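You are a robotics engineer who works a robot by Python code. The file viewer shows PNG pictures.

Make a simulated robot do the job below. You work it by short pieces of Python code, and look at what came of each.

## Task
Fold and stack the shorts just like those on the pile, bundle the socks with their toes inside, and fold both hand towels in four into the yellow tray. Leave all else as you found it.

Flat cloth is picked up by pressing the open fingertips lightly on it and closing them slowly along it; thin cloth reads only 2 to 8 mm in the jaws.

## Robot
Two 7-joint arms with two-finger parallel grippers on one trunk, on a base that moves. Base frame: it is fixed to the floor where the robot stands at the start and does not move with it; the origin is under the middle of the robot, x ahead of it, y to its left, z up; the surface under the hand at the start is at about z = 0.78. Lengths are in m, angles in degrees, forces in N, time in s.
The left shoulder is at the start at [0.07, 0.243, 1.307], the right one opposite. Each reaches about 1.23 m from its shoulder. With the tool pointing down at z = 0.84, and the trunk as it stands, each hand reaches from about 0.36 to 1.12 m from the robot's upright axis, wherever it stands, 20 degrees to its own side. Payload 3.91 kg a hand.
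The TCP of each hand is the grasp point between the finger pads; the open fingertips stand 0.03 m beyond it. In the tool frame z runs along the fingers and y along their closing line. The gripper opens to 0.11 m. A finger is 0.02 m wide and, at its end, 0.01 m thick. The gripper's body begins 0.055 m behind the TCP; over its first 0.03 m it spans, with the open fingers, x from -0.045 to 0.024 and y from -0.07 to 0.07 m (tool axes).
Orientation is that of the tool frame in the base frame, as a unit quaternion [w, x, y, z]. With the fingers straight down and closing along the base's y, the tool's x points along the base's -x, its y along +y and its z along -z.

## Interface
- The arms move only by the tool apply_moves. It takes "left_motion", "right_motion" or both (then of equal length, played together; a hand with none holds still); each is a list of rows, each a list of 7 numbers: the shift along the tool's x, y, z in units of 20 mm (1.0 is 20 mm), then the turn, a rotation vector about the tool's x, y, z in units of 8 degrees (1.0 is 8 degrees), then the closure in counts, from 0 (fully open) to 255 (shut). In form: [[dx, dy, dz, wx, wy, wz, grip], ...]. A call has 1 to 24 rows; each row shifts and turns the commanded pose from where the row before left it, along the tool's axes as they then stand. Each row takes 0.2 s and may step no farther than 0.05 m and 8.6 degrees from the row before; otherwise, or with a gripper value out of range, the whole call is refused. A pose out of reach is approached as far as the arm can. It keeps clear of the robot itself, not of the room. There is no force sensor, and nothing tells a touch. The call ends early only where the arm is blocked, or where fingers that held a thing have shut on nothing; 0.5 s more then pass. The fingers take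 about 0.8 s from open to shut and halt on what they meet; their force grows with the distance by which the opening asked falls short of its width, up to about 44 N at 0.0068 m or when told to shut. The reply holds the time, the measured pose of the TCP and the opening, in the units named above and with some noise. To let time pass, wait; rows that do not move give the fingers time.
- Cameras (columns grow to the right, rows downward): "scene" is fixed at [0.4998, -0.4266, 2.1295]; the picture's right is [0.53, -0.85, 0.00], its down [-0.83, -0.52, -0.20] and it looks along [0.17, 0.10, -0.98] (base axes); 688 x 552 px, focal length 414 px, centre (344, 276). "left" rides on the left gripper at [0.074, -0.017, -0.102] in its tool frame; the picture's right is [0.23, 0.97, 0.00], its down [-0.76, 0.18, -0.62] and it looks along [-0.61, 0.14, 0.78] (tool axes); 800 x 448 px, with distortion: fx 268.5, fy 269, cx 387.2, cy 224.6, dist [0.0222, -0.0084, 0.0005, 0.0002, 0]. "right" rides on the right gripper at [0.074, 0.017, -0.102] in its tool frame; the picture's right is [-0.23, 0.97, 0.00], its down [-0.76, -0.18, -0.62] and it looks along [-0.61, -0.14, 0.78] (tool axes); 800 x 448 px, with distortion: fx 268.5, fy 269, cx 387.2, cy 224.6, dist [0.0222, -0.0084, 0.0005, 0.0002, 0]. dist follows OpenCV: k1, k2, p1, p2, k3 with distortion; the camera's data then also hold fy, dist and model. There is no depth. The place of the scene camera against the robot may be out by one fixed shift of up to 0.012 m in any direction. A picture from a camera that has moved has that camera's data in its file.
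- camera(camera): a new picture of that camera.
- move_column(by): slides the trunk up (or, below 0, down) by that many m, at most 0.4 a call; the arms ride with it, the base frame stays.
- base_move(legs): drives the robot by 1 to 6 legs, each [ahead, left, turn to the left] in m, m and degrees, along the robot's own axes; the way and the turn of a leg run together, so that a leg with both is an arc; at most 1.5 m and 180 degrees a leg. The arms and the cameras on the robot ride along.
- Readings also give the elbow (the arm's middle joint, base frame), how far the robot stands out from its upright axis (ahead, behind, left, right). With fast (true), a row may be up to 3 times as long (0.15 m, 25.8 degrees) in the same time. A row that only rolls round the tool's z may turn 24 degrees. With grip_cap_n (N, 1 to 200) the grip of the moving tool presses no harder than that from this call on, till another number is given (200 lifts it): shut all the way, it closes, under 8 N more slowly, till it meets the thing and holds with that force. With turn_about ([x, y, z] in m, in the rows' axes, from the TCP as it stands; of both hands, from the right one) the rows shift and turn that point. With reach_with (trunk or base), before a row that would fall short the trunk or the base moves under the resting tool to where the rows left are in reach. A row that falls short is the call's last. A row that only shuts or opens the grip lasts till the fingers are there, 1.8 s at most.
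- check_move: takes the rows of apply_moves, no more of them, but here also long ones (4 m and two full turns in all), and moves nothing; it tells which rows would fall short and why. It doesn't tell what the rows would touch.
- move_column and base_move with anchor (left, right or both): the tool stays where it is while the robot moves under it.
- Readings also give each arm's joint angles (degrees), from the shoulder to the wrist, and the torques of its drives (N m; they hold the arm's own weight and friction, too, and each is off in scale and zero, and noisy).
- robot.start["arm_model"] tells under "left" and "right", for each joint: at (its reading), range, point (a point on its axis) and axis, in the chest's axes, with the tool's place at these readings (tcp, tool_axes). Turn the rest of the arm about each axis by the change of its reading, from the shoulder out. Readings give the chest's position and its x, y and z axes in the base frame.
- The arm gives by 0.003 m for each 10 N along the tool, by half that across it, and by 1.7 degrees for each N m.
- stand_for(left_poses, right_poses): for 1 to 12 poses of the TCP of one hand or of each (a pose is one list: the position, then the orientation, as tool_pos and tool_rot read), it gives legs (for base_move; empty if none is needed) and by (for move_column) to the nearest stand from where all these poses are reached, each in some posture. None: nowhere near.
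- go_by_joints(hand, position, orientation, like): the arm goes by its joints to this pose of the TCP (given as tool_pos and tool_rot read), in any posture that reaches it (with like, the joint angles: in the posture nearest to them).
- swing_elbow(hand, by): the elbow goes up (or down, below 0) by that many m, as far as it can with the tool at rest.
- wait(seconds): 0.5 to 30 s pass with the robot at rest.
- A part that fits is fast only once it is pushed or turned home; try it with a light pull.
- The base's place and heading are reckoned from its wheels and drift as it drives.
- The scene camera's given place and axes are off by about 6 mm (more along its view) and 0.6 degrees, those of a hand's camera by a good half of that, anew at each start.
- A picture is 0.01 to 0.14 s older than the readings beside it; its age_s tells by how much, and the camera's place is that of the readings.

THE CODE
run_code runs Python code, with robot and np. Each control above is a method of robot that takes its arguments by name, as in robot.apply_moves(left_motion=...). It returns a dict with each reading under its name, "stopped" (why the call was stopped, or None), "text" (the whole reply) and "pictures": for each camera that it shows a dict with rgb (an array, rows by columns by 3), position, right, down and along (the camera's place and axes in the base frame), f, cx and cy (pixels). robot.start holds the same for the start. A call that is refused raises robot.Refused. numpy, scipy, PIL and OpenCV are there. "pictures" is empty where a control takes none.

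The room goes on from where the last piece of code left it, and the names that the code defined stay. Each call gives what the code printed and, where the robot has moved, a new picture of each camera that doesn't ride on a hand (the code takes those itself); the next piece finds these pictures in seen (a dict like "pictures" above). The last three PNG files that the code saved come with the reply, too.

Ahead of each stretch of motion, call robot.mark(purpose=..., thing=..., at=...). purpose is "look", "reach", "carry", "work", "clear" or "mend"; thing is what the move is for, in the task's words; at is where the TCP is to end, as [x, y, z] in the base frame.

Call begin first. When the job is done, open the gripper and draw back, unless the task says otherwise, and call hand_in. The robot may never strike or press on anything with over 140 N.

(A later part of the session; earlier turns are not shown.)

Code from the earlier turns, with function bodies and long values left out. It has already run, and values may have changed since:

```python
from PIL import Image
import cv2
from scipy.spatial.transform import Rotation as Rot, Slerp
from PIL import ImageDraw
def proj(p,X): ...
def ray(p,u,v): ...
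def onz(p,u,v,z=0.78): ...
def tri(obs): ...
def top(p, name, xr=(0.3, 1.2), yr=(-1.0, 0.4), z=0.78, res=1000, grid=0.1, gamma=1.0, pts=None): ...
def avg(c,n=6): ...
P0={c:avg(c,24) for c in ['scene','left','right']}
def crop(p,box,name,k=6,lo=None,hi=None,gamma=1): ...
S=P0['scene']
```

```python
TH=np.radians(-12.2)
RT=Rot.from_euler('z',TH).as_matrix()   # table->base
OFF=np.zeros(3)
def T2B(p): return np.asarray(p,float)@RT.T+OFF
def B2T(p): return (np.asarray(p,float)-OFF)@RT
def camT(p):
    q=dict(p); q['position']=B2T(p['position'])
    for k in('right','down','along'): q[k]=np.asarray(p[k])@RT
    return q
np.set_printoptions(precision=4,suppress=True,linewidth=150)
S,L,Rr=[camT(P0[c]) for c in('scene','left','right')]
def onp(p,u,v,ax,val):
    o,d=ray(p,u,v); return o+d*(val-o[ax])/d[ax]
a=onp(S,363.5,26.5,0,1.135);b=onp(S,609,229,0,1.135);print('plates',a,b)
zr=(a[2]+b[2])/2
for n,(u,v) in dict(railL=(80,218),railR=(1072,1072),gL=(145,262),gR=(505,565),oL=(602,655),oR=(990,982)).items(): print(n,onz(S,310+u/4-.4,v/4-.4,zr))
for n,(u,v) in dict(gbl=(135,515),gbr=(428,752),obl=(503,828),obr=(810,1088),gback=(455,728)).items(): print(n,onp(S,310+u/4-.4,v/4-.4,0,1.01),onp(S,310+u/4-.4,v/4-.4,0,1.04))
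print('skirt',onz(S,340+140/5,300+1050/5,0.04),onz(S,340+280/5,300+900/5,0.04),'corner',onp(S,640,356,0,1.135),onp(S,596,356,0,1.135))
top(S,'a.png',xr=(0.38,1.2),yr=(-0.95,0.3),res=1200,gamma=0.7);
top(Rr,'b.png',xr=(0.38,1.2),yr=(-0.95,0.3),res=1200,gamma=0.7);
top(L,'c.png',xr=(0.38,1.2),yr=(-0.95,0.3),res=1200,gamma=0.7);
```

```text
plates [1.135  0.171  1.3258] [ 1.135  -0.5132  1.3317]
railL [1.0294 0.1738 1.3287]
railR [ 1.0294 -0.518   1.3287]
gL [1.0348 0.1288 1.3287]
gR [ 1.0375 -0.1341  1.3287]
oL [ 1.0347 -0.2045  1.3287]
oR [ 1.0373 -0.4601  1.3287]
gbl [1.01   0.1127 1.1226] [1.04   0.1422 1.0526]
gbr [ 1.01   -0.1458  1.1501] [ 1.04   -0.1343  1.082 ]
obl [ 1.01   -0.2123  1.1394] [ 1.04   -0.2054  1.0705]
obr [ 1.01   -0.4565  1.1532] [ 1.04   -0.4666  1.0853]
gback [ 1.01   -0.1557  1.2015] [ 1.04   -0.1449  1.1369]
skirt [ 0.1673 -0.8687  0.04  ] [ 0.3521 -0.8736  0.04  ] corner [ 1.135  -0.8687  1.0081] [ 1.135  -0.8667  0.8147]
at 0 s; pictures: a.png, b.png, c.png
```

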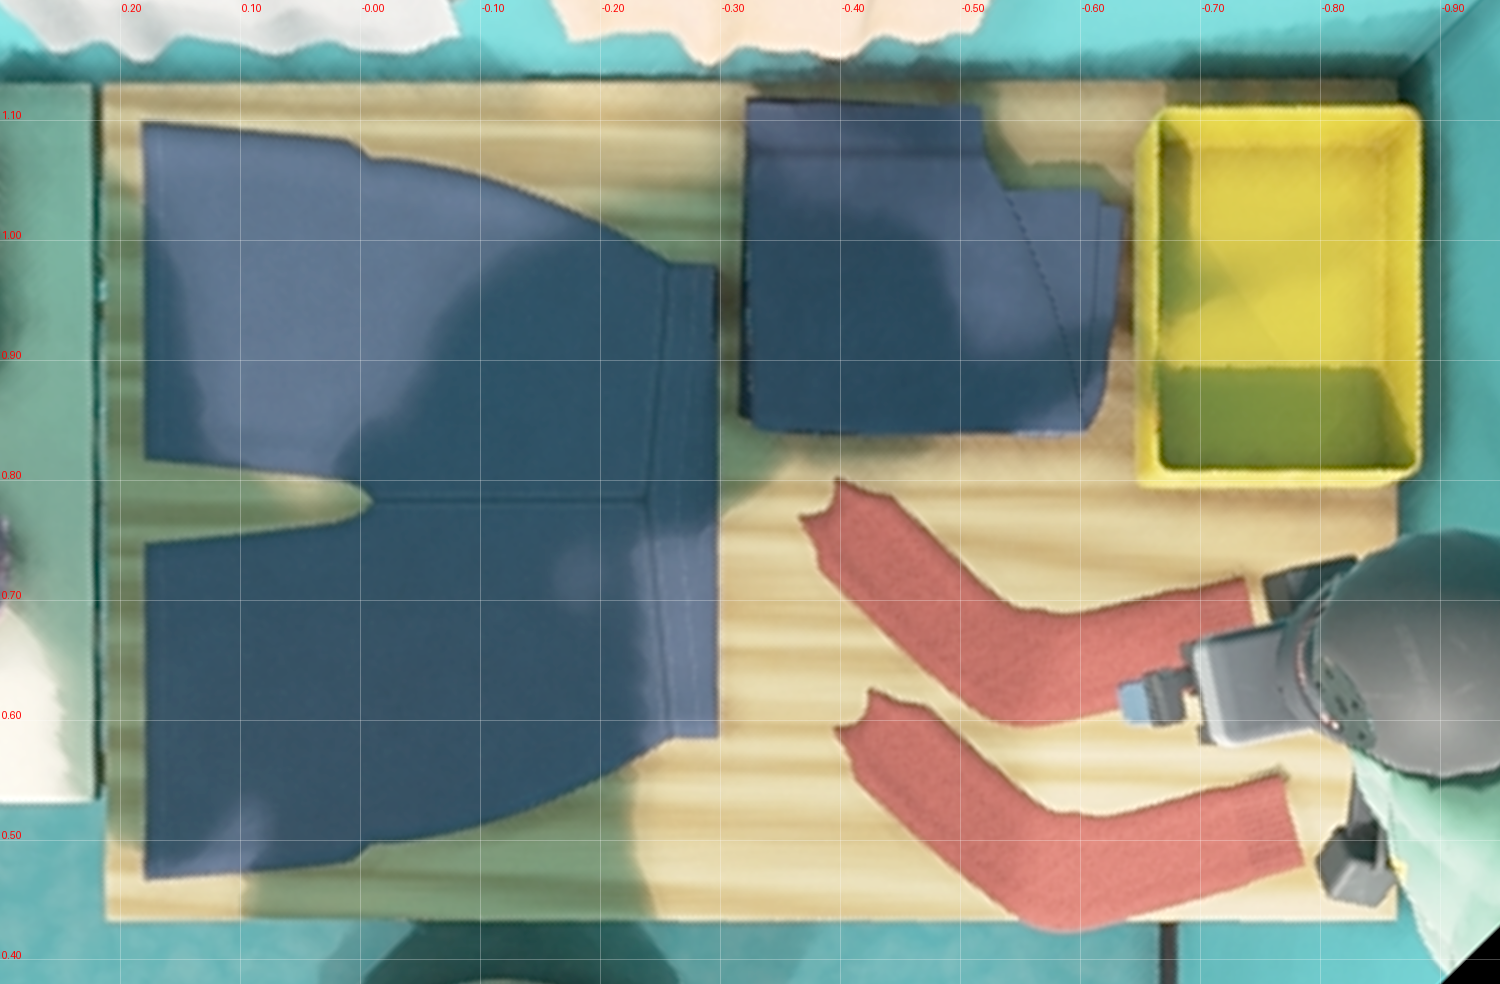

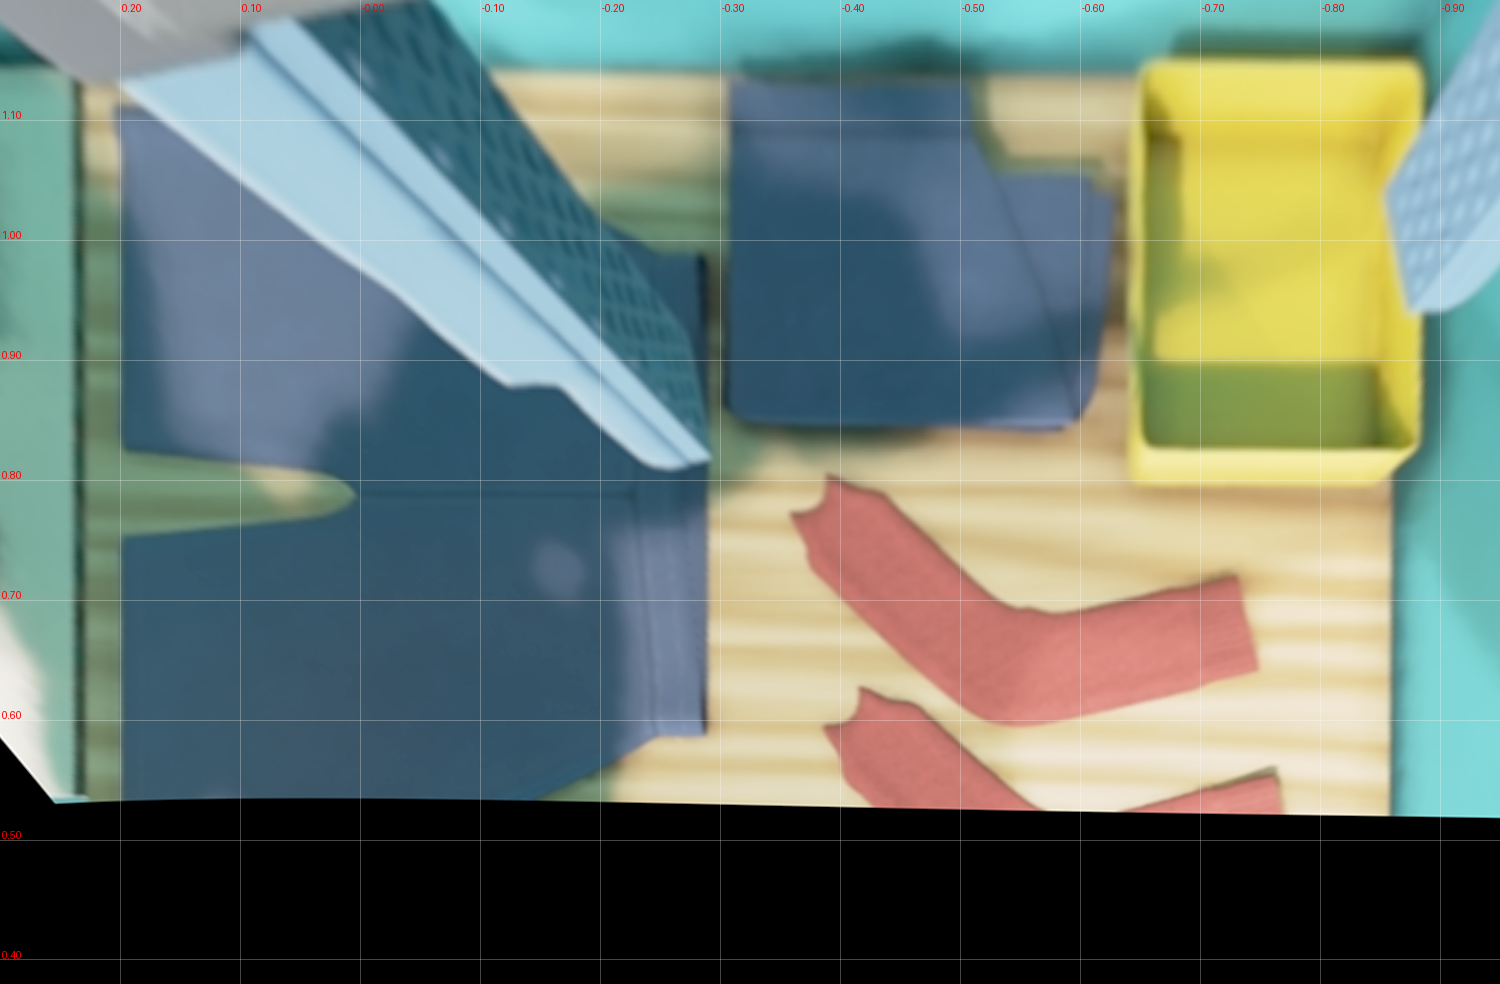

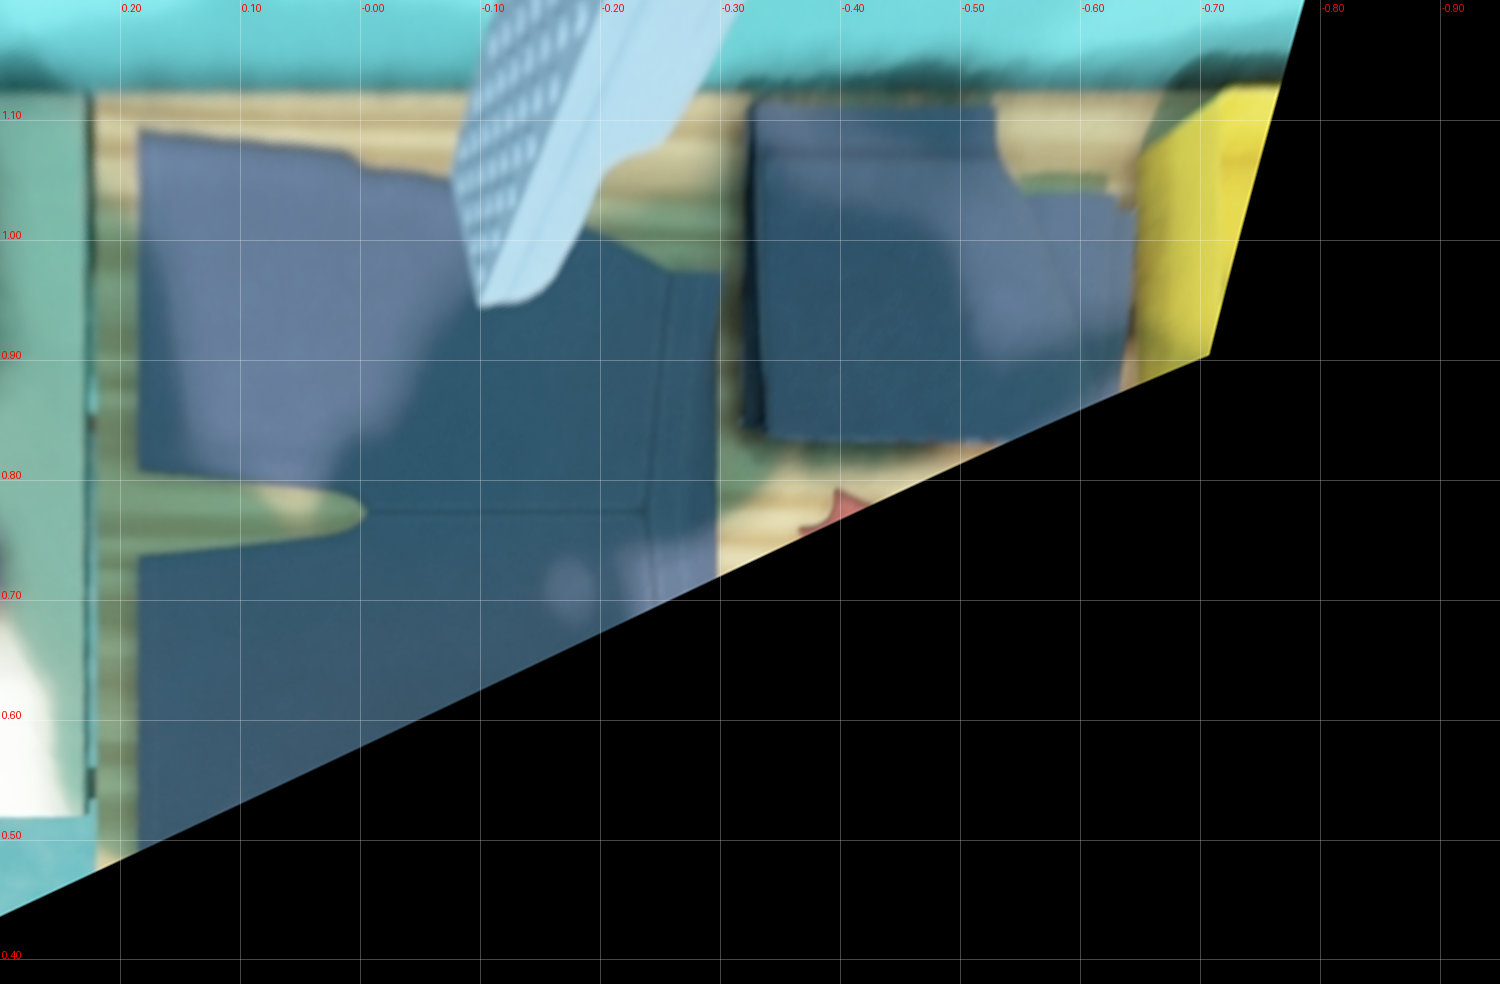

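```python
AM=robot.start['arm_model']
ST=dict(robot.start)
def chestT(st=None):
    st=st or ST
    return B2T(st['chest position']), RT.T@np.array(st['chest axes']).T
def fk(h,q,ch=None):
    m=AM[h]; R=np.eye(3); t=np.zeros(3); pts=[];axs=[]
    for i in range(7):
        p=np.array(m['point'][i]);a=np.array(m['axis'][i]);a=a/np.linalg.norm(a)
        pts.append(R@p+t);axs.append(R@a)
        Ri=Rot.from_rotvec(a*np.radians(q[i]-m['at'][i])).as_matrix()
        t=t+R@(p-Ri@p); R=R@Ri
    tcp=R@np.array(m['tcp'])+t; Rt=R@np.array(m['tool_axes']).T
    c,C=ch or chestT()
    return C@tcp+c, C@Rt, np.array(pts)@C.T+c, np.array(axs)@C.T
def q2R(q): return Rot.from_quat([q[1],q[2],q[3],q[0]]).as_matrix()
def R2q(R):
    q=Rot.from_matrix(R).as_quat(); return [float(q[3]),float(q[0]),float(q[1]),float(q[2])]
def pose(h,st=None):
    st=st or ST
    return B2T(st[h+'_tool_pos']), RT.T@q2R(st[h+'_tool_rot'])
for h in('left','right'):
    p,R,pts,ax=fk(h,ST[h+'_joint angles']); print(h,p,pose(h)[0],B2T(ST[h+'_elbow']));print(pts)
    print(np.linalg.norm(pts[3]-pts[1]),np.linalg.norm(pts[5]-pts[3]),np.linalg.norm(p-pts[5]))
# towel bottom edge by triangulation
crop(P0['left'],(0,140,330,340),'a.png',4)
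crop(P0['right'],(640,280,800,448),'b.png',5)
r=robot.check_move(right_motion=[[-10,15,20,0,0,0,0]])
print(r)
print(onz(S,272,400,0.1),onz(S,220,344,0.1),onz(S,225,462,0.1))
```

```text
left [0.6255 0.0945 1.437 ] [0.6355 0.0911 1.4327] [0.3984 0.5373 1.565 ]
[[0.0355 0.1672 1.3069]
 [0.0172 0.2518 1.3068]
 [0.1254 0.3464 1.3821]
 [0.3988 0.5373 1.5651]
 [0.4907 0.4054 1.5974]
 [0.6245 0.0948 1.627 ]
 [0.6248 0.0948 1.572 ]]
0.5420944770355205 0.5005399074140556 0.19002493998785677
right [ 0.6045 -0.5577  1.3698] [ 0.6146 -0.561   1.3627] [ 0.1623 -0.7507  1.422 ]
[[ 0.1014 -0.1375  1.3069]
 [ 0.1197 -0.2222  1.3068]
 [ 0.122  -0.3815  1.3375]
 [ 0.1621 -0.7501  1.4223]
 [ 0.3126 -0.7106  1.4741]
 [ 0.6032 -0.5575  1.5598]
 [ 0.6036 -0.5575  1.5048]]
0.5420122353195059 0.5005625602233797 0.19002493998117562
{'stopped': None, 'text': 'every row is in reach', 'every row is in reach': '', 'pictures': {}}
[ 0.2062 -0.2005  0.1   ] [0.2105 0.1683 0.1   ] [-0.1336 -0.2443  0.1   ]
at 0 s; pictures: scene, a.png, b.png
```

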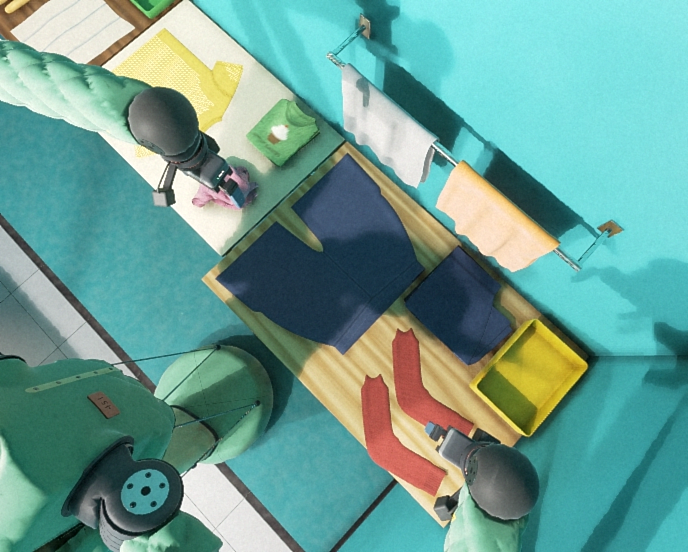

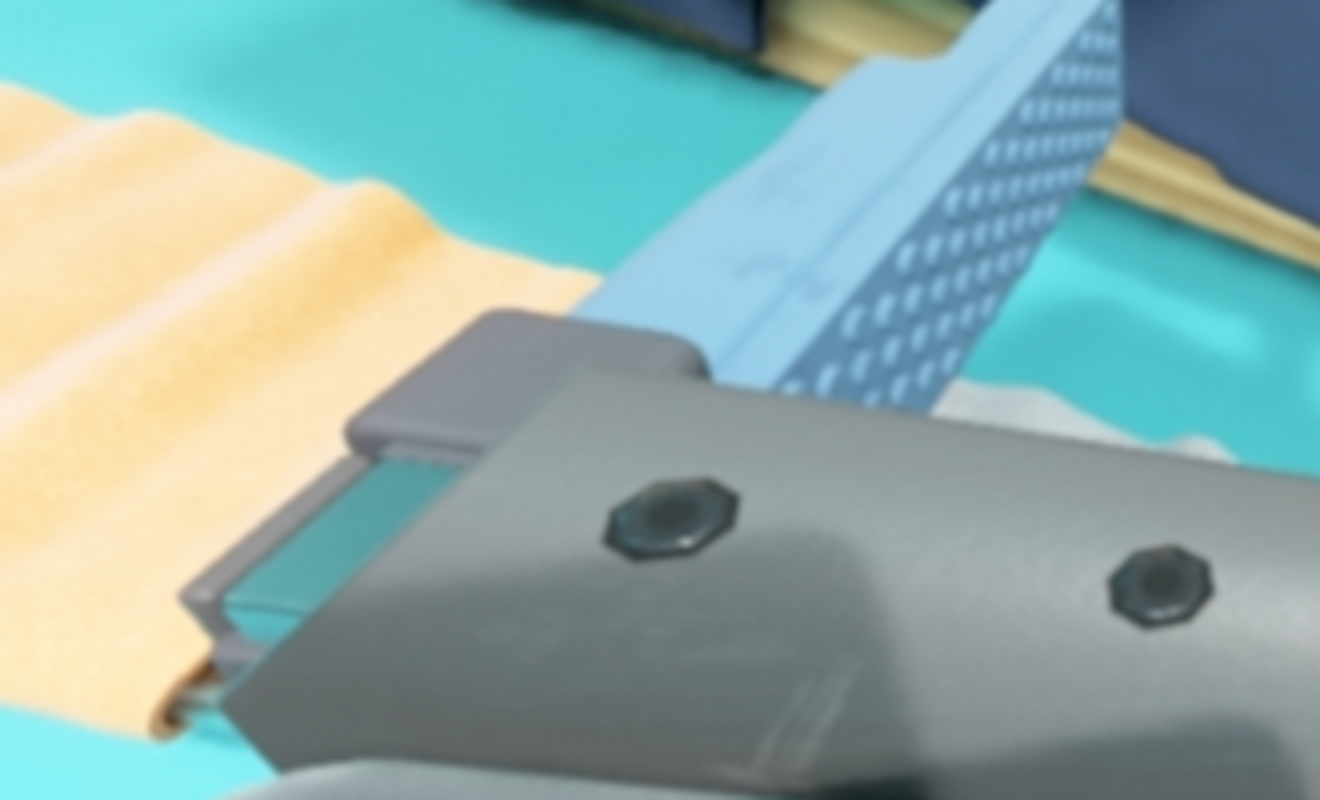

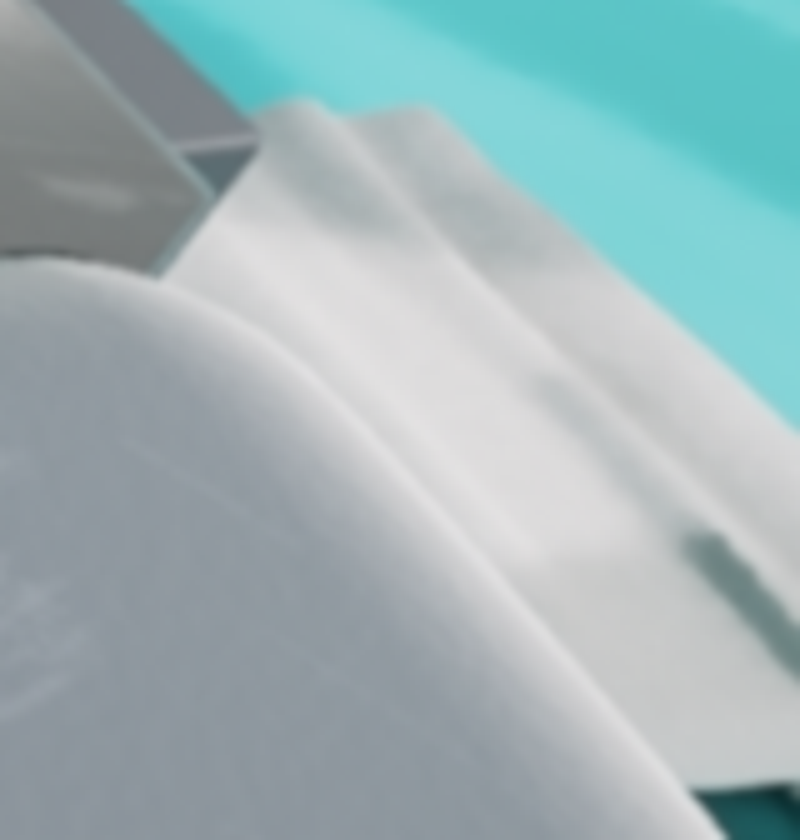

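```python
from scipy.interpolate import CubicSpline, PchipInterpolator
R0=np.diag([-1.,1,-1])
def ori(yaw,tilt=0,tdir=0):
    # yaw: roll about the tool's own axis (0: camera toward robot, 180: camera toward wall, closing along v)
    # tilt: fingers lean to point toward heading tdir (0 = wall)
    t=np.radians(tdir); ax=np.array([np.sin(t),-np.cos(t),0])
    return Rot.from_rotvec(ax*np.radians(tilt)).as_matrix()@Rot.from_euler('z',yaw,degrees=True).as_matrix()@R0
def ori3(yaw,tu,tv):
    return ori(yaw,np.hypot(tu,tv),np.degrees(np.arctan2(tv,tu)))
def G(w): return float(np.clip(255*(1-w/0.11),0,255))
# state vector: tip u,v,z, yaw, tilt_u, tilt_v, opening
def s2pose(s):
    R=ori3(*s[3:6]); return np.array(s[:3])-0.03*R[:,2],R
def meas(h,yaw_near,st=None):
    p,R=pose(h,st); z=R[:,2]; tilt=np.degrees(np.arccos(np.clip(-z[2],-1,1))); td=np.arctan2(z[1],z[0])
    Rz=ori(0,tilt,np.degrees(td))@R0; M=Rz.T@R@R0; yaw=np.degrees(np.arctan2(M[1,0],M[0,0]))
    yaw+=360*np.round((yaw_near-yaw)/360)
    return np.r_[p+0.03*z,yaw,tilt*np.cos(td),tilt*np.sin(td),(st or ST)[h+'_gripper_width']]
CUR={'left':meas('left',0),'right':meas('right',0)}
def path(h,wps,ns):
    # wps: states, ns: rows to each; smooth through them
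    S_=np.array([CUR[h]]+[np.array(w,float) for w in wps]); t=np.r_[0,np.cumsum(ns)]
    tt=np.arange(1,t[-1]+1)
    if len(S_)==2: return S_[0]+(S_[1]-S_[0])*(tt/t[-1])[:,None]
    return PchipInterpolator(t,S_,axis=0)(tt)
def rows(h,states,start=None):
    p,R=start or s2pose(CUR[h]); out=[]
    for s in states:
        p2,R2=s2pose(s)
        d=R.T@(p2-p)/0.02; w=np.degrees(Rot.from_matrix(R.T@R2).as_rotvec())/8
        out.append([*map(float,d),*map(float,w),G(s[6])]); p,R=p2,R2
    return out
def simik(h,states,q=None):
    q=np.array(q if q is not None else ST[h+'_joint angles'],float); rg=np.array(AM[h]['range']); log=[]
    for s in states:
        pt,Rt=s2pose(s)
        for it in range(15):
            p,R,pts,ax=fk(h,q)
            e=np.r_[pt-p,0.3*Rot.from_matrix(Rt@R.T).as_rotvec()]
            J=np.vstack([np.cross(ax,p-pts).T,0.3*ax.T])
            q=np.clip(q+np.degrees(J.T@np.linalg.solve(J@J.T+1e-4*np.eye(6),e)),rg[:,0],rg[:,1])
        log.append((q.copy(),pts[3],np.linalg.norm(e)))
    return log
def kw(L_=None,R_=None):
    k={}
    if L_ is not None:k['left_motion']=rows('left',L_)
    if R_ is not None:k['right_motion']=rows('right',R_)
    return k
def chk(L_=None,R_=None,every=6):
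    k=kw(L_,R_)
    for n,v in k.items():
        v=np.array(v);print(n,len(v),'max step',np.linalg.norm(v[:,:3],axis=1).max()*.02,np.linalg.norm(v[:,3:6],axis=1).max()*8)
    if len(next(iter(k.values())))<=24: print(robot.check_move(**k)['text'])
    for h,s_ in(('left',L_),('right',R_)):
        if s_ is not None and every:
            lg=simik(h,s_)
            for i in list(range(every-1,len(lg)-1,every))+[len(lg)-1]: print(h,i,lg[i][0].round(0),lg[i][1].round(2),round(lg[i][2],4))
def upd(r):
    for k,v in r.items():
        if k not in('pictures','text'): ST[k]=v
def show():
    for h in('left','right'):
        m=meas(h,CUR[h][3]); print(h,'tip',m.round(4),'err mm',((m-CUR[h])[:3]*1000).round(1),'elbow',B2T(ST[h+'_elbow']).round(2),'q',np.round(ST[h+'_joint angles']))
def go(L_=None,R_=None,quiet=False,**k2):
    k=kw(L_,R_); r=robot.apply_moves(**k,**k2); upd(r)
    if L_ is not None:CUR['left']=np.array(L_[-1])
    if R_ is not None:CUR['right']=np.array(R_[-1])
    if r['stopped']: print('STOPPED',r['stopped'],r['text'])
    if not quiet: show()
    return r
def mark(purpose,thing,s): robot.mark(purpose=purpose,thing=thing,at=[float(x) for x in T2B(s2pose(s)[0])])
print(CUR)
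Lp=path('left',[[0.96,0.14,0.90,180,33,0,0.06]],[24]); Rp=path('right',[[0.87,-0.26,0.90,-180,25,0,0.06]],[24])
chk(Lp,Rp)
```

```text
{'left': array([ 0.6355,  0.091 ,  1.4027, 12.2   , -0.112 , -0.0242,  0.11  ]), 'right': array([ 0.6146, -0.561 ,  1.3327, 12.2   , -0.112 , -0.0242,  0.11  ])}
left_motion 24 max step 0.025018777185108775 7.126048343650757
right_motion 24 max step 0.024361204644736924 8.076506691009588
every row is in reach
left 5 [ 118.   24. -103.  102.  -73.   80.  -63.] [0.42 0.53 1.54] 0.0
left 11 [ 112.   21. -112.   99.  -86.   66.  -20.] [0.46 0.51 1.49] 0.0
left 17 [ 103.   18. -117.   91. -102.   55.   25.] [0.49 0.49 1.41] 0.0
left 23 [  90.   14. -115.   77. -118.   48.   69.] [0.52 0.46 1.29] 0.0
right 5 [  37.   96.  -25.  116.  -84.   94. -108.] [ 0.24 -0.75  1.36] 0.0
right 11 [  34.   81.  -27.  117. -102.   91.  -53.] [ 0.31 -0.72  1.24] 0.0
right 17 [  32.   66.  -30.  114. -120.   89.   -3.] [ 0.37 -0.67  1.12] 0.0
right 23 [  28.   50.  -28.  105. -140.   85.   42.] [ 0.4  -0.57  1.  ] 0.0
at 0 s; pictures: scene
```

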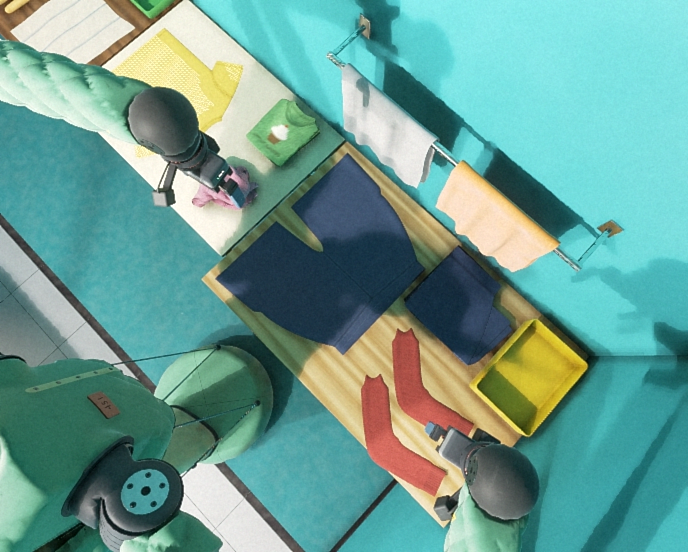

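```python
Lh=[0.96,0.14,0.90,180,33,0,0.06];Rh=[0.87,-0.26,0.90,-180,22,0,0.06]
Lp=path('left',[Lh],[24]); Rp=path('right',[[0.70,-0.42,1.22,-52,7,0,0.093],Rh],[8,16])
chk(Lp,Rp,4)
mark('reach','shorts',Lh)
r=go(Lp[:8],Rp[:8]); print(r['text'])
```

```text
left_motion 24 max step 0.025018777185108775 7.126048343650757
right_motion 24 max step 0.0264741116257579 8.08014561986401
every row is in reach
left 3 [ 119.   24. -100.  103.  -69.   85.  -76.] [0.42 0.53 1.55] 0.0
left 7 [ 116.   23. -107.  102.  -77.   75.  -49.] [0.43 0.52 1.52] 0.0
left 11 [ 112.   21. -112.   99.  -86.   66.  -20.] [0.46 0.51 1.49] 0.0
left 15 [ 107.   19. -116.   94.  -96.   59.   10.] [0.48 0.5  1.44] 0.0
left 19 [  99.   16. -117.   87. -107.   53.   40.] [0.5  0.48 1.37] 0.0
left 23 [  90.   14. -115.   77. -118.   48.   69.] [0.52 0.46 1.29] 0.0
right 3 [  37.   94.  -17.  116.  -80.  104. -123.] [ 0.25 -0.75  1.35] 0.0
right 7 [ 38.  80. -17. 118. -92. 108. -85.] [ 0.32 -0.72  1.25] 0.0
right 11 [  38.   71.  -21.  118. -104.  105.  -51.] [ 0.37 -0.69  1.18] 0.0
right 15 [  35.   63.  -24.  115. -116.  102.  -19.] [ 0.39 -0.65  1.11] 0.0
right 19 [  31.   54.  -24.  111. -129.   97.   10.] [ 0.4  -0.6   1.04] 0.0
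right 23 [  26.   45.  -22.  104. -142.   91.   37.] [ 0.4  -0.54  0.97] 0.0
left tip [ 0.7413  0.1085  1.2373 68.1621 11.066  -0.1185  0.093 ] err mm [-2.3  1.2  2.1] elbow [0.42 0.53 1.53] q [ 117.   24. -106.  104.  -78.   75.  -47.]
right tip [  0.6974  -0.419    1.2222 -52.1879   7.1383  -0.158    0.0921] err mm [-2.6  1.   2.2] elbow [ 0.31 -0.73  1.26] q [ 38.  82. -17. 120. -91. 107. -83.]
clock: 3.4
left_tool_pos: [0.7419, -0.0493, 1.2667]
left_tool_rot: [0.073, -0.467, 0.879, -0.063]
left_gripper_width: 0.093
left_joint angles: [116.7, 24.2, -105.7, 103.9, -77.7, 75.3, -47.4]
left_joint torques: [38.42, 1.34, 15.72, -4.46, -0.23, -0.37, -0.04]
left_elbow: [0.528, 0.432, 1.526]
right_tool_pos: [0.5895, -0.5561, 1.252]
right_tool_rot: [0.059, 0.532, 0.845, 0.02]
right_gripper_width: 0.0921
right_joint angles: [38.3, 81.8, -17.2, 119.6, -90.9, 106.6, -83.1]
right_joint torques: [26.36, 28.55, 15.79, -0.32, -0.56, -0.59, -0.21]
right_elbow: [0.153, -0.776, 1.259]
left joints allow a turn about the tool's z of: [120.0, -240.0]
right joints allow a turn about the tool's z of: [250.0, -80.0]
trunk travel left (down, up): [-0.752, 0.188]
robot x, y, heading: [-0.0001, -0.0032, -0.0]
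stands out: [0.8, 0.27, 0.51, 0.87]
chest position: [0.0106, -0.0048, 1.3059]
chest axes: [[1.0, 0.0, -0.0081], [0.0, 1.0, 0.0037], [0.0081, -0.0037, 1.0]]
at 3 s; pictures: scene
```

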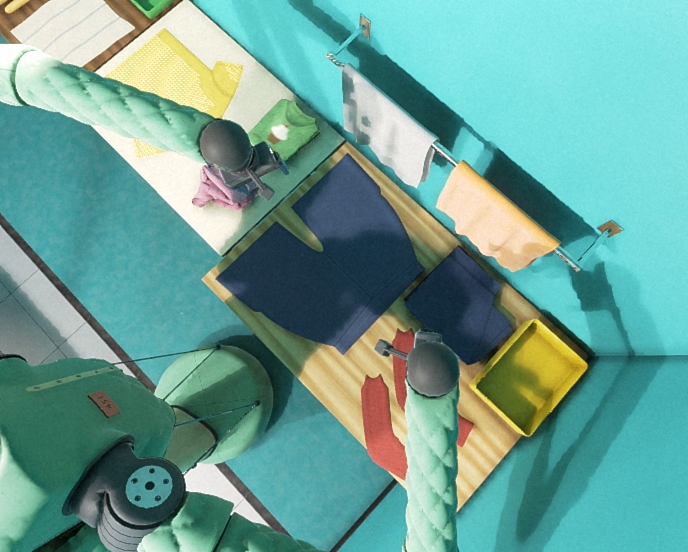

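```python
P1={c:camT(avg(c,10)) for c in ['scene','left','right']}
def big(p,name,k=2,gamma=0.75):
    im=(255*(p['rgb']/255.)**gamma).astype(np.uint8)
    Image.fromarray(im).resize((im.shape[1]*k,im.shape[0]*k),Image.BICUBIC).save(name)
big(P1['left'],'a.png');big(P1['right'],'b.png')
top(P1['right'],'c.png',xr=(0.38,1.2),yr=(-0.95,0.3),res=1200,gamma=0.7);
```

```text
at 3 s; pictures: a.png, b.png, c.png
```

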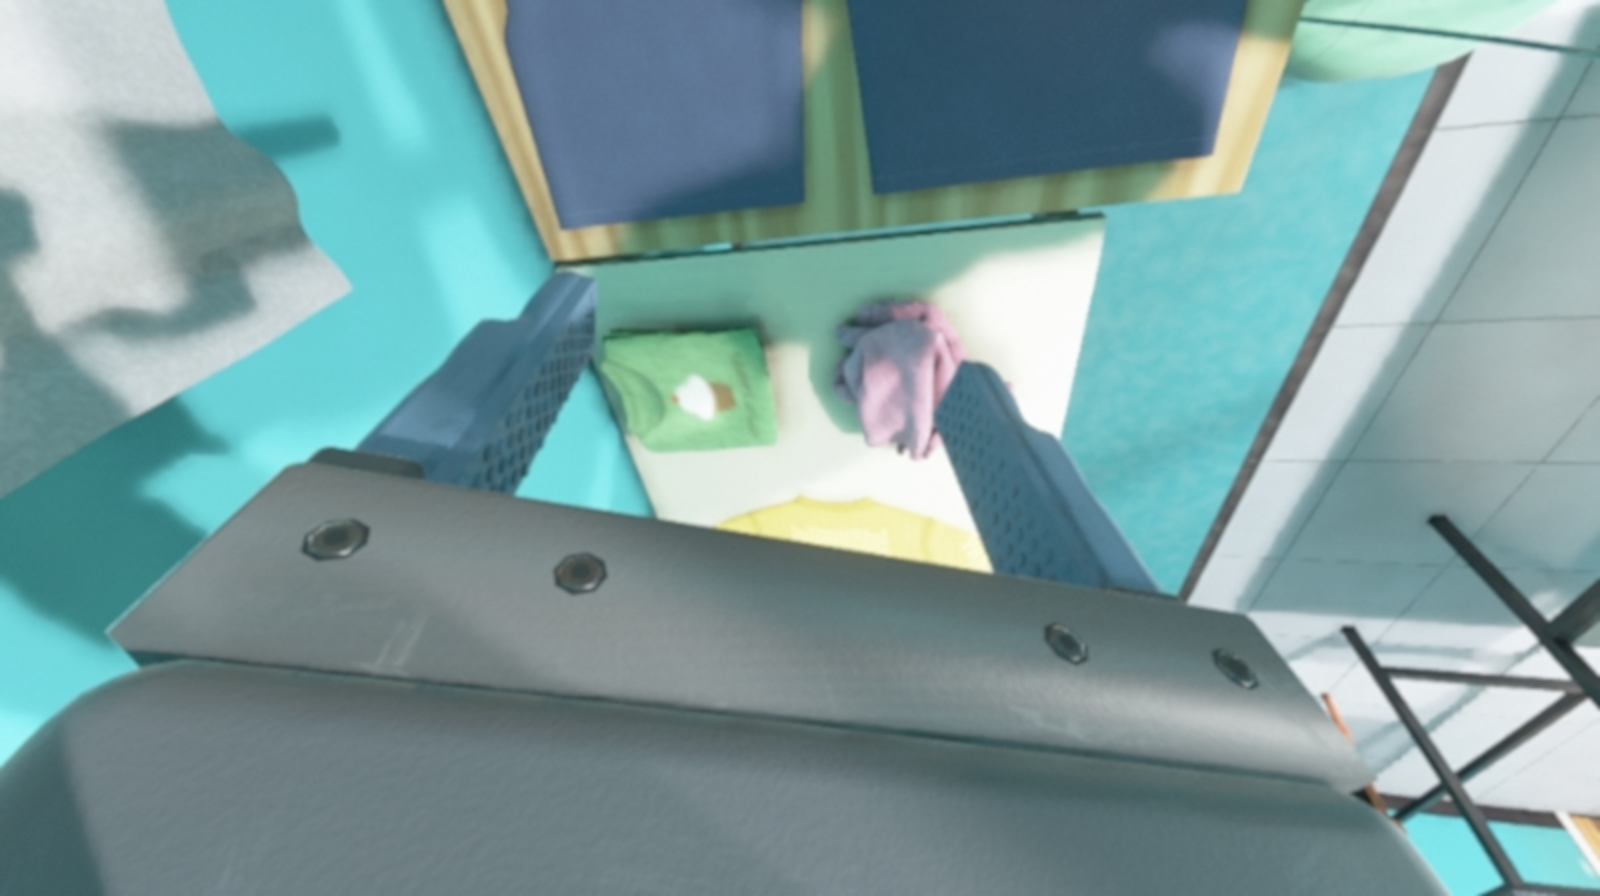

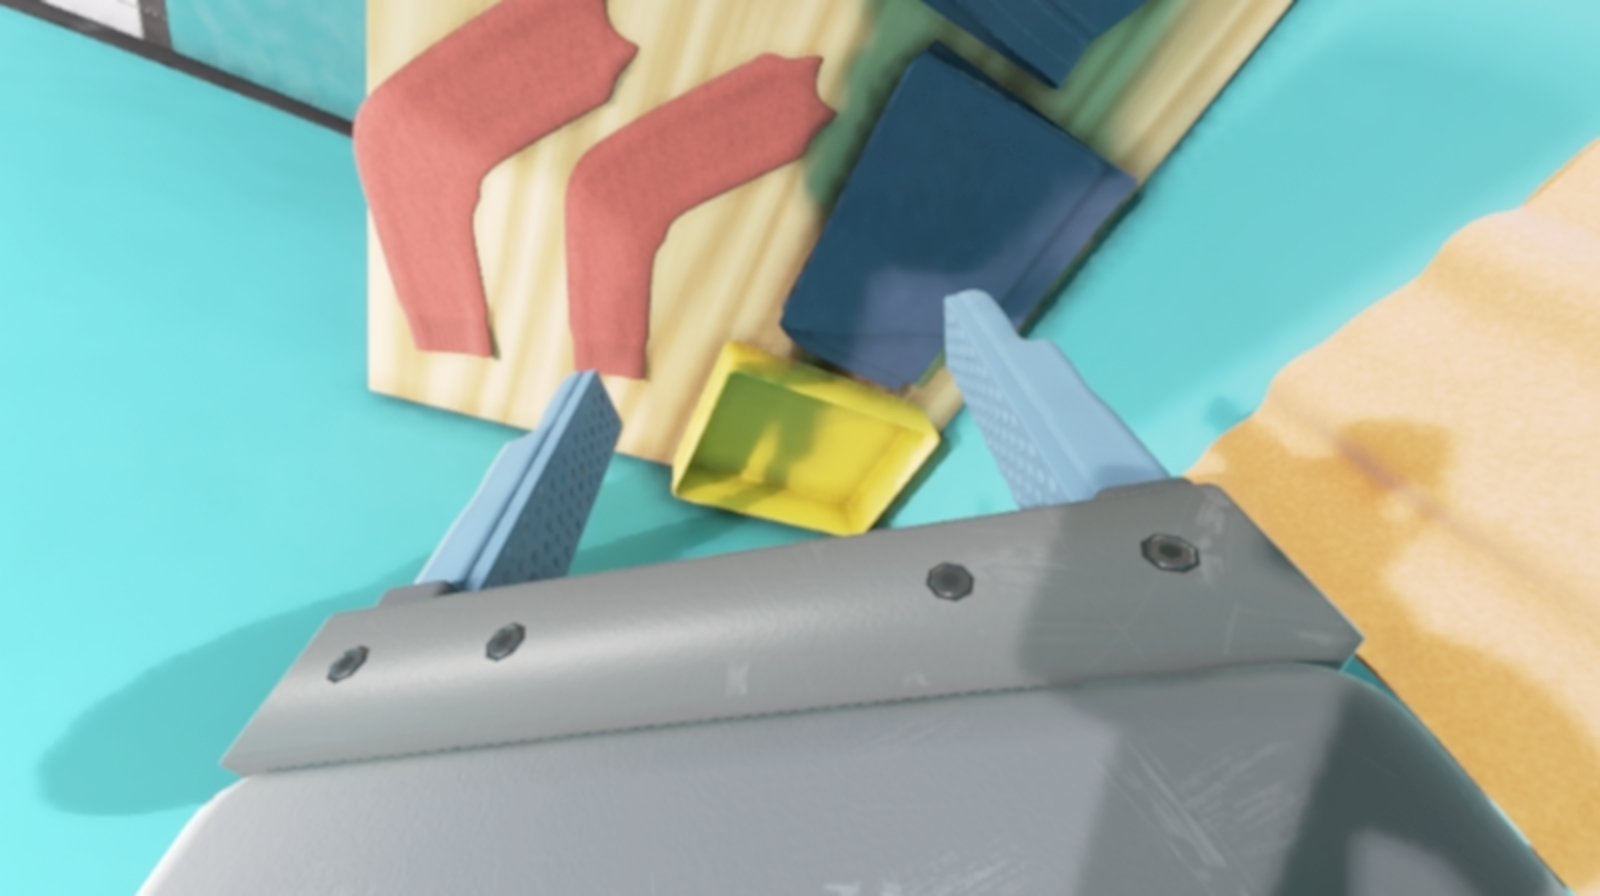

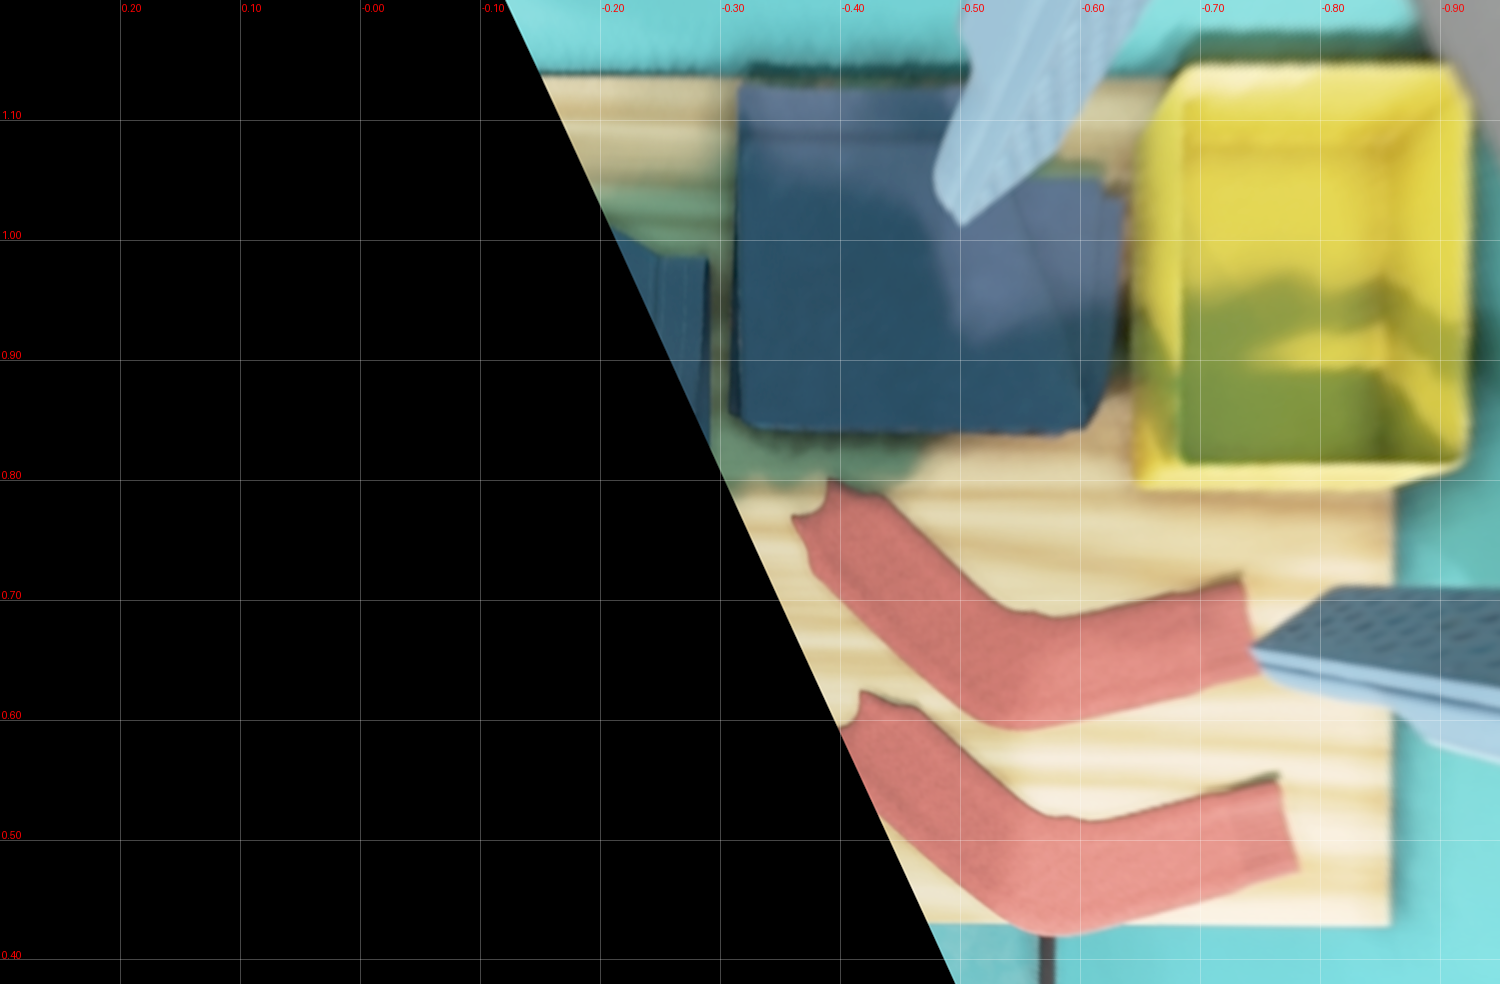

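```python
r=go(Lp[8:],Rp[8:]); print(ST['chest position'],ST['chest axes'])
P2={c:camT(avg(c,10)) for c in ['scene','left','right']}
big(P2['left'],'a.png');big(P2['right'],'b.png')
```

```text
left tip [  0.9591   0.1414   0.9021 179.8629  33.0483   0.2198   0.0591] err mm [-0.9  1.4  2.1] elbow [0.51 0.47 1.29] q [  90.   16. -114.   80. -120.   49.   70.]
right tip [   0.8686   -0.259     0.9025 -180.0808   22.1269    0.1463    0.0599] err mm [-1.4  1.   2.5] elbow [ 0.4  -0.57  1.  ] q [  28.   49.  -26.  106. -138.   89.   41.]
[0.0133, -0.004, 1.3066] [[0.9999, 0.0, -0.0102], [0.0, 1.0, 0.003], [0.0102, -0.003, 0.9999]]
at 8 s; pictures: scene, a.png, b.png
```

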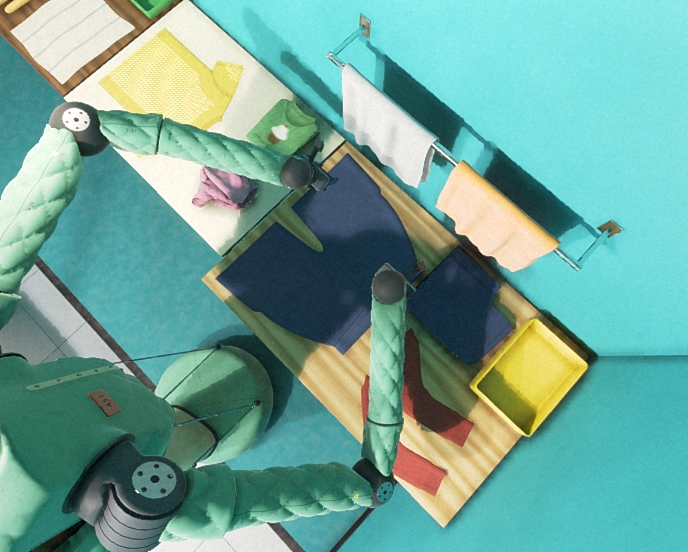

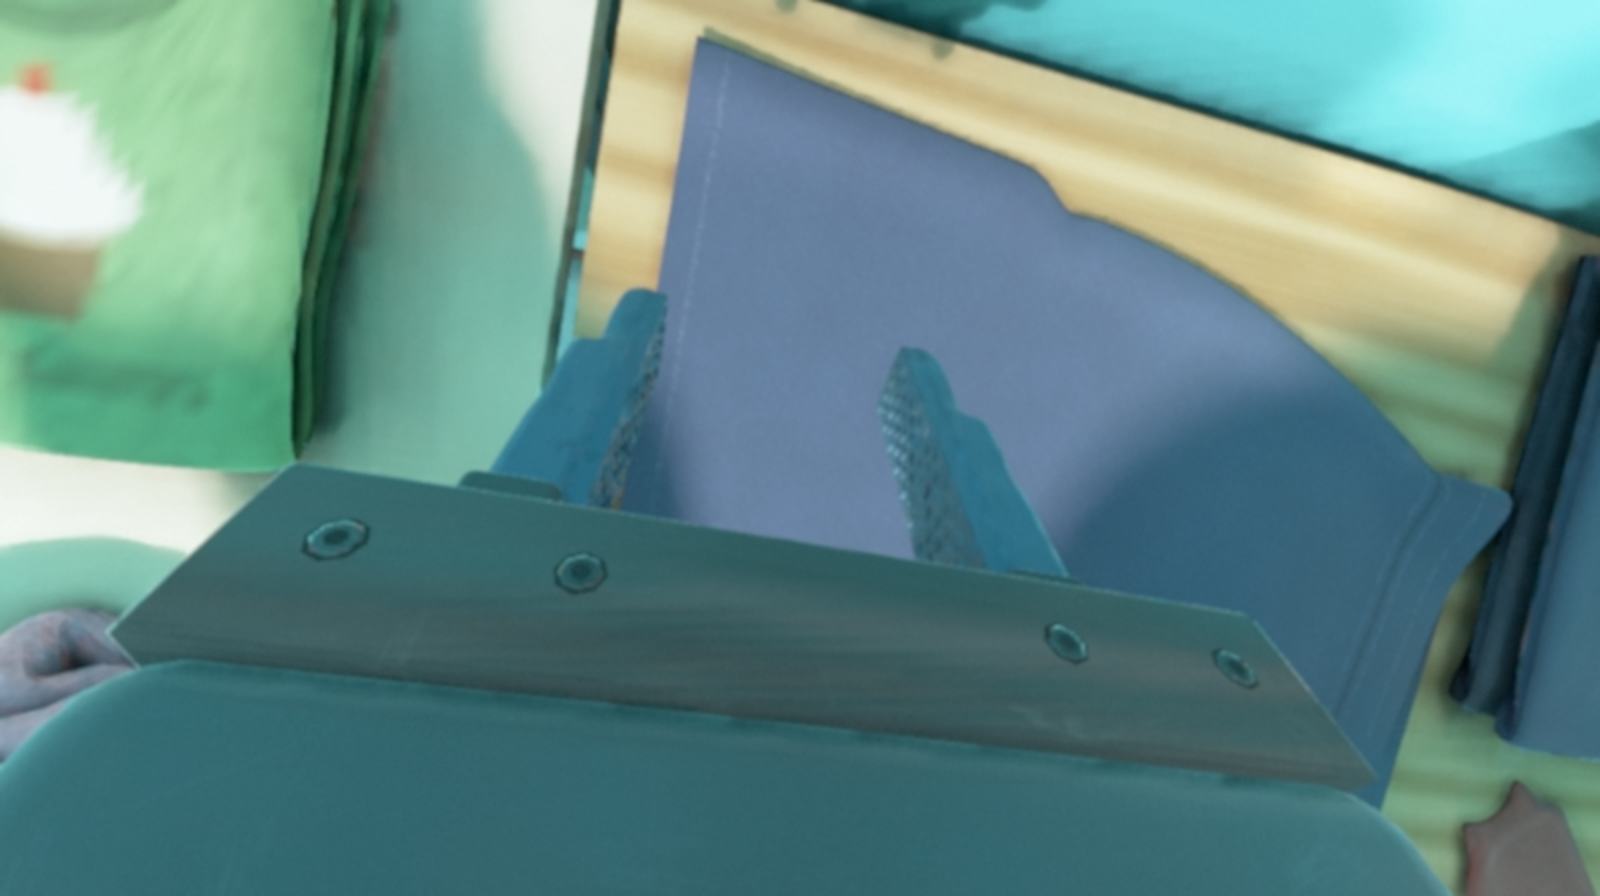

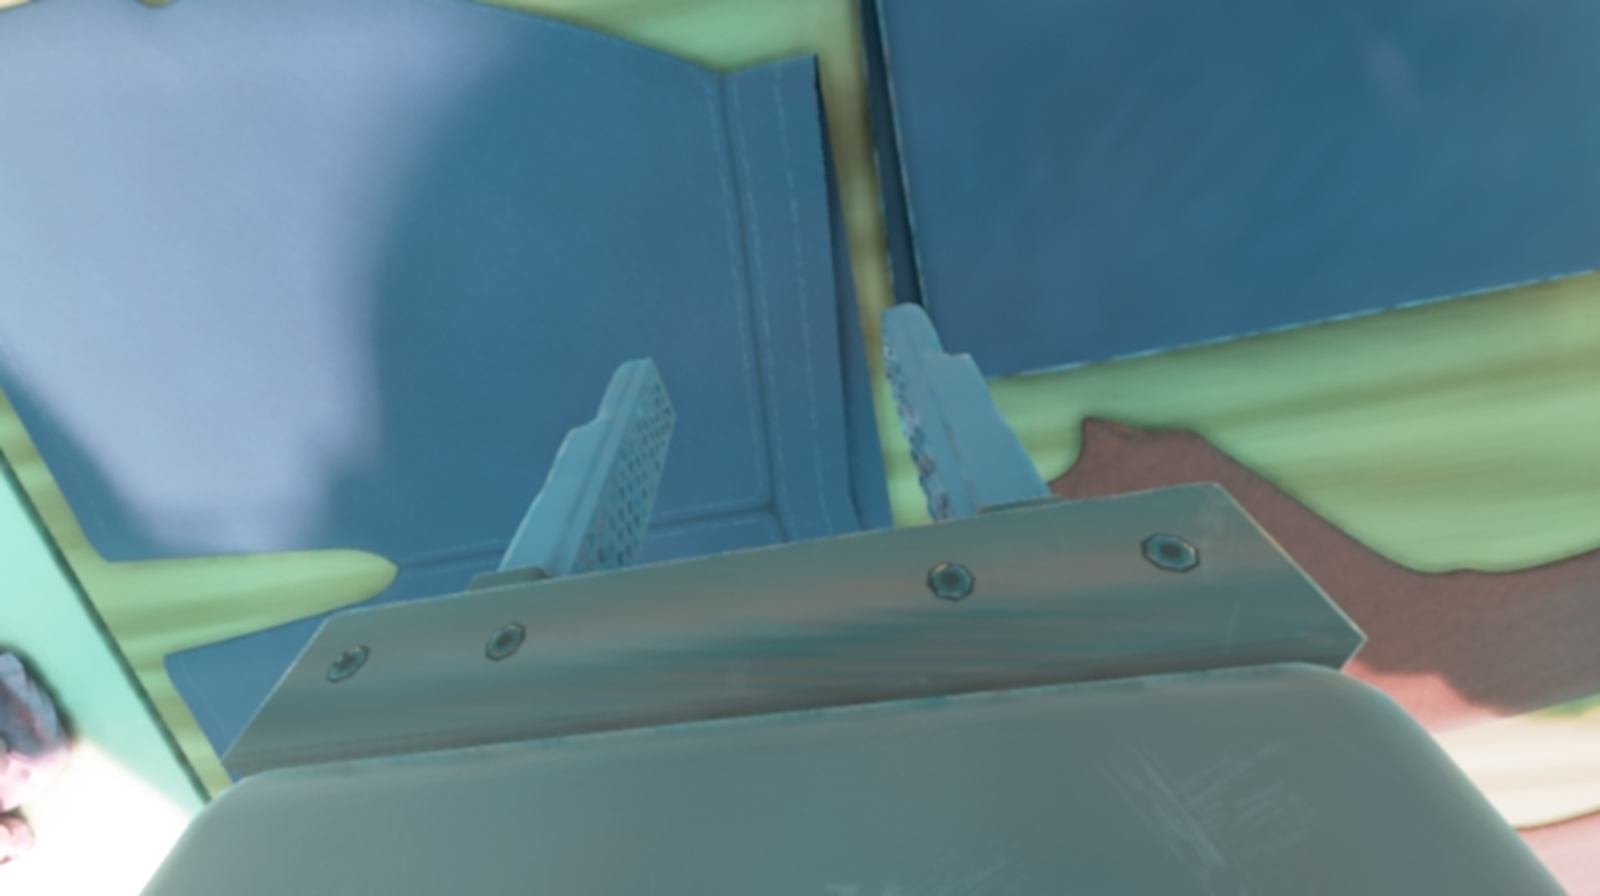

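```python
pl=camT(avg('left',30))
crop(pl,(690,110,800,400),'a.png',5,0,130,0.6)
top(pl,'b.png',xr=(0.75,1.16),yr=(-0.42,0.26),res=2200,gamma=0.7,grid=0.05,z=0.785);
top(P2['right'],'c.png',xr=(0.72,1.13),yr=(-0.46,0.22),res=2200,gamma=0.7,grid=0.05,z=0.785);
```

```text
at 8 s; pictures: a.png, b.png, c.png
```

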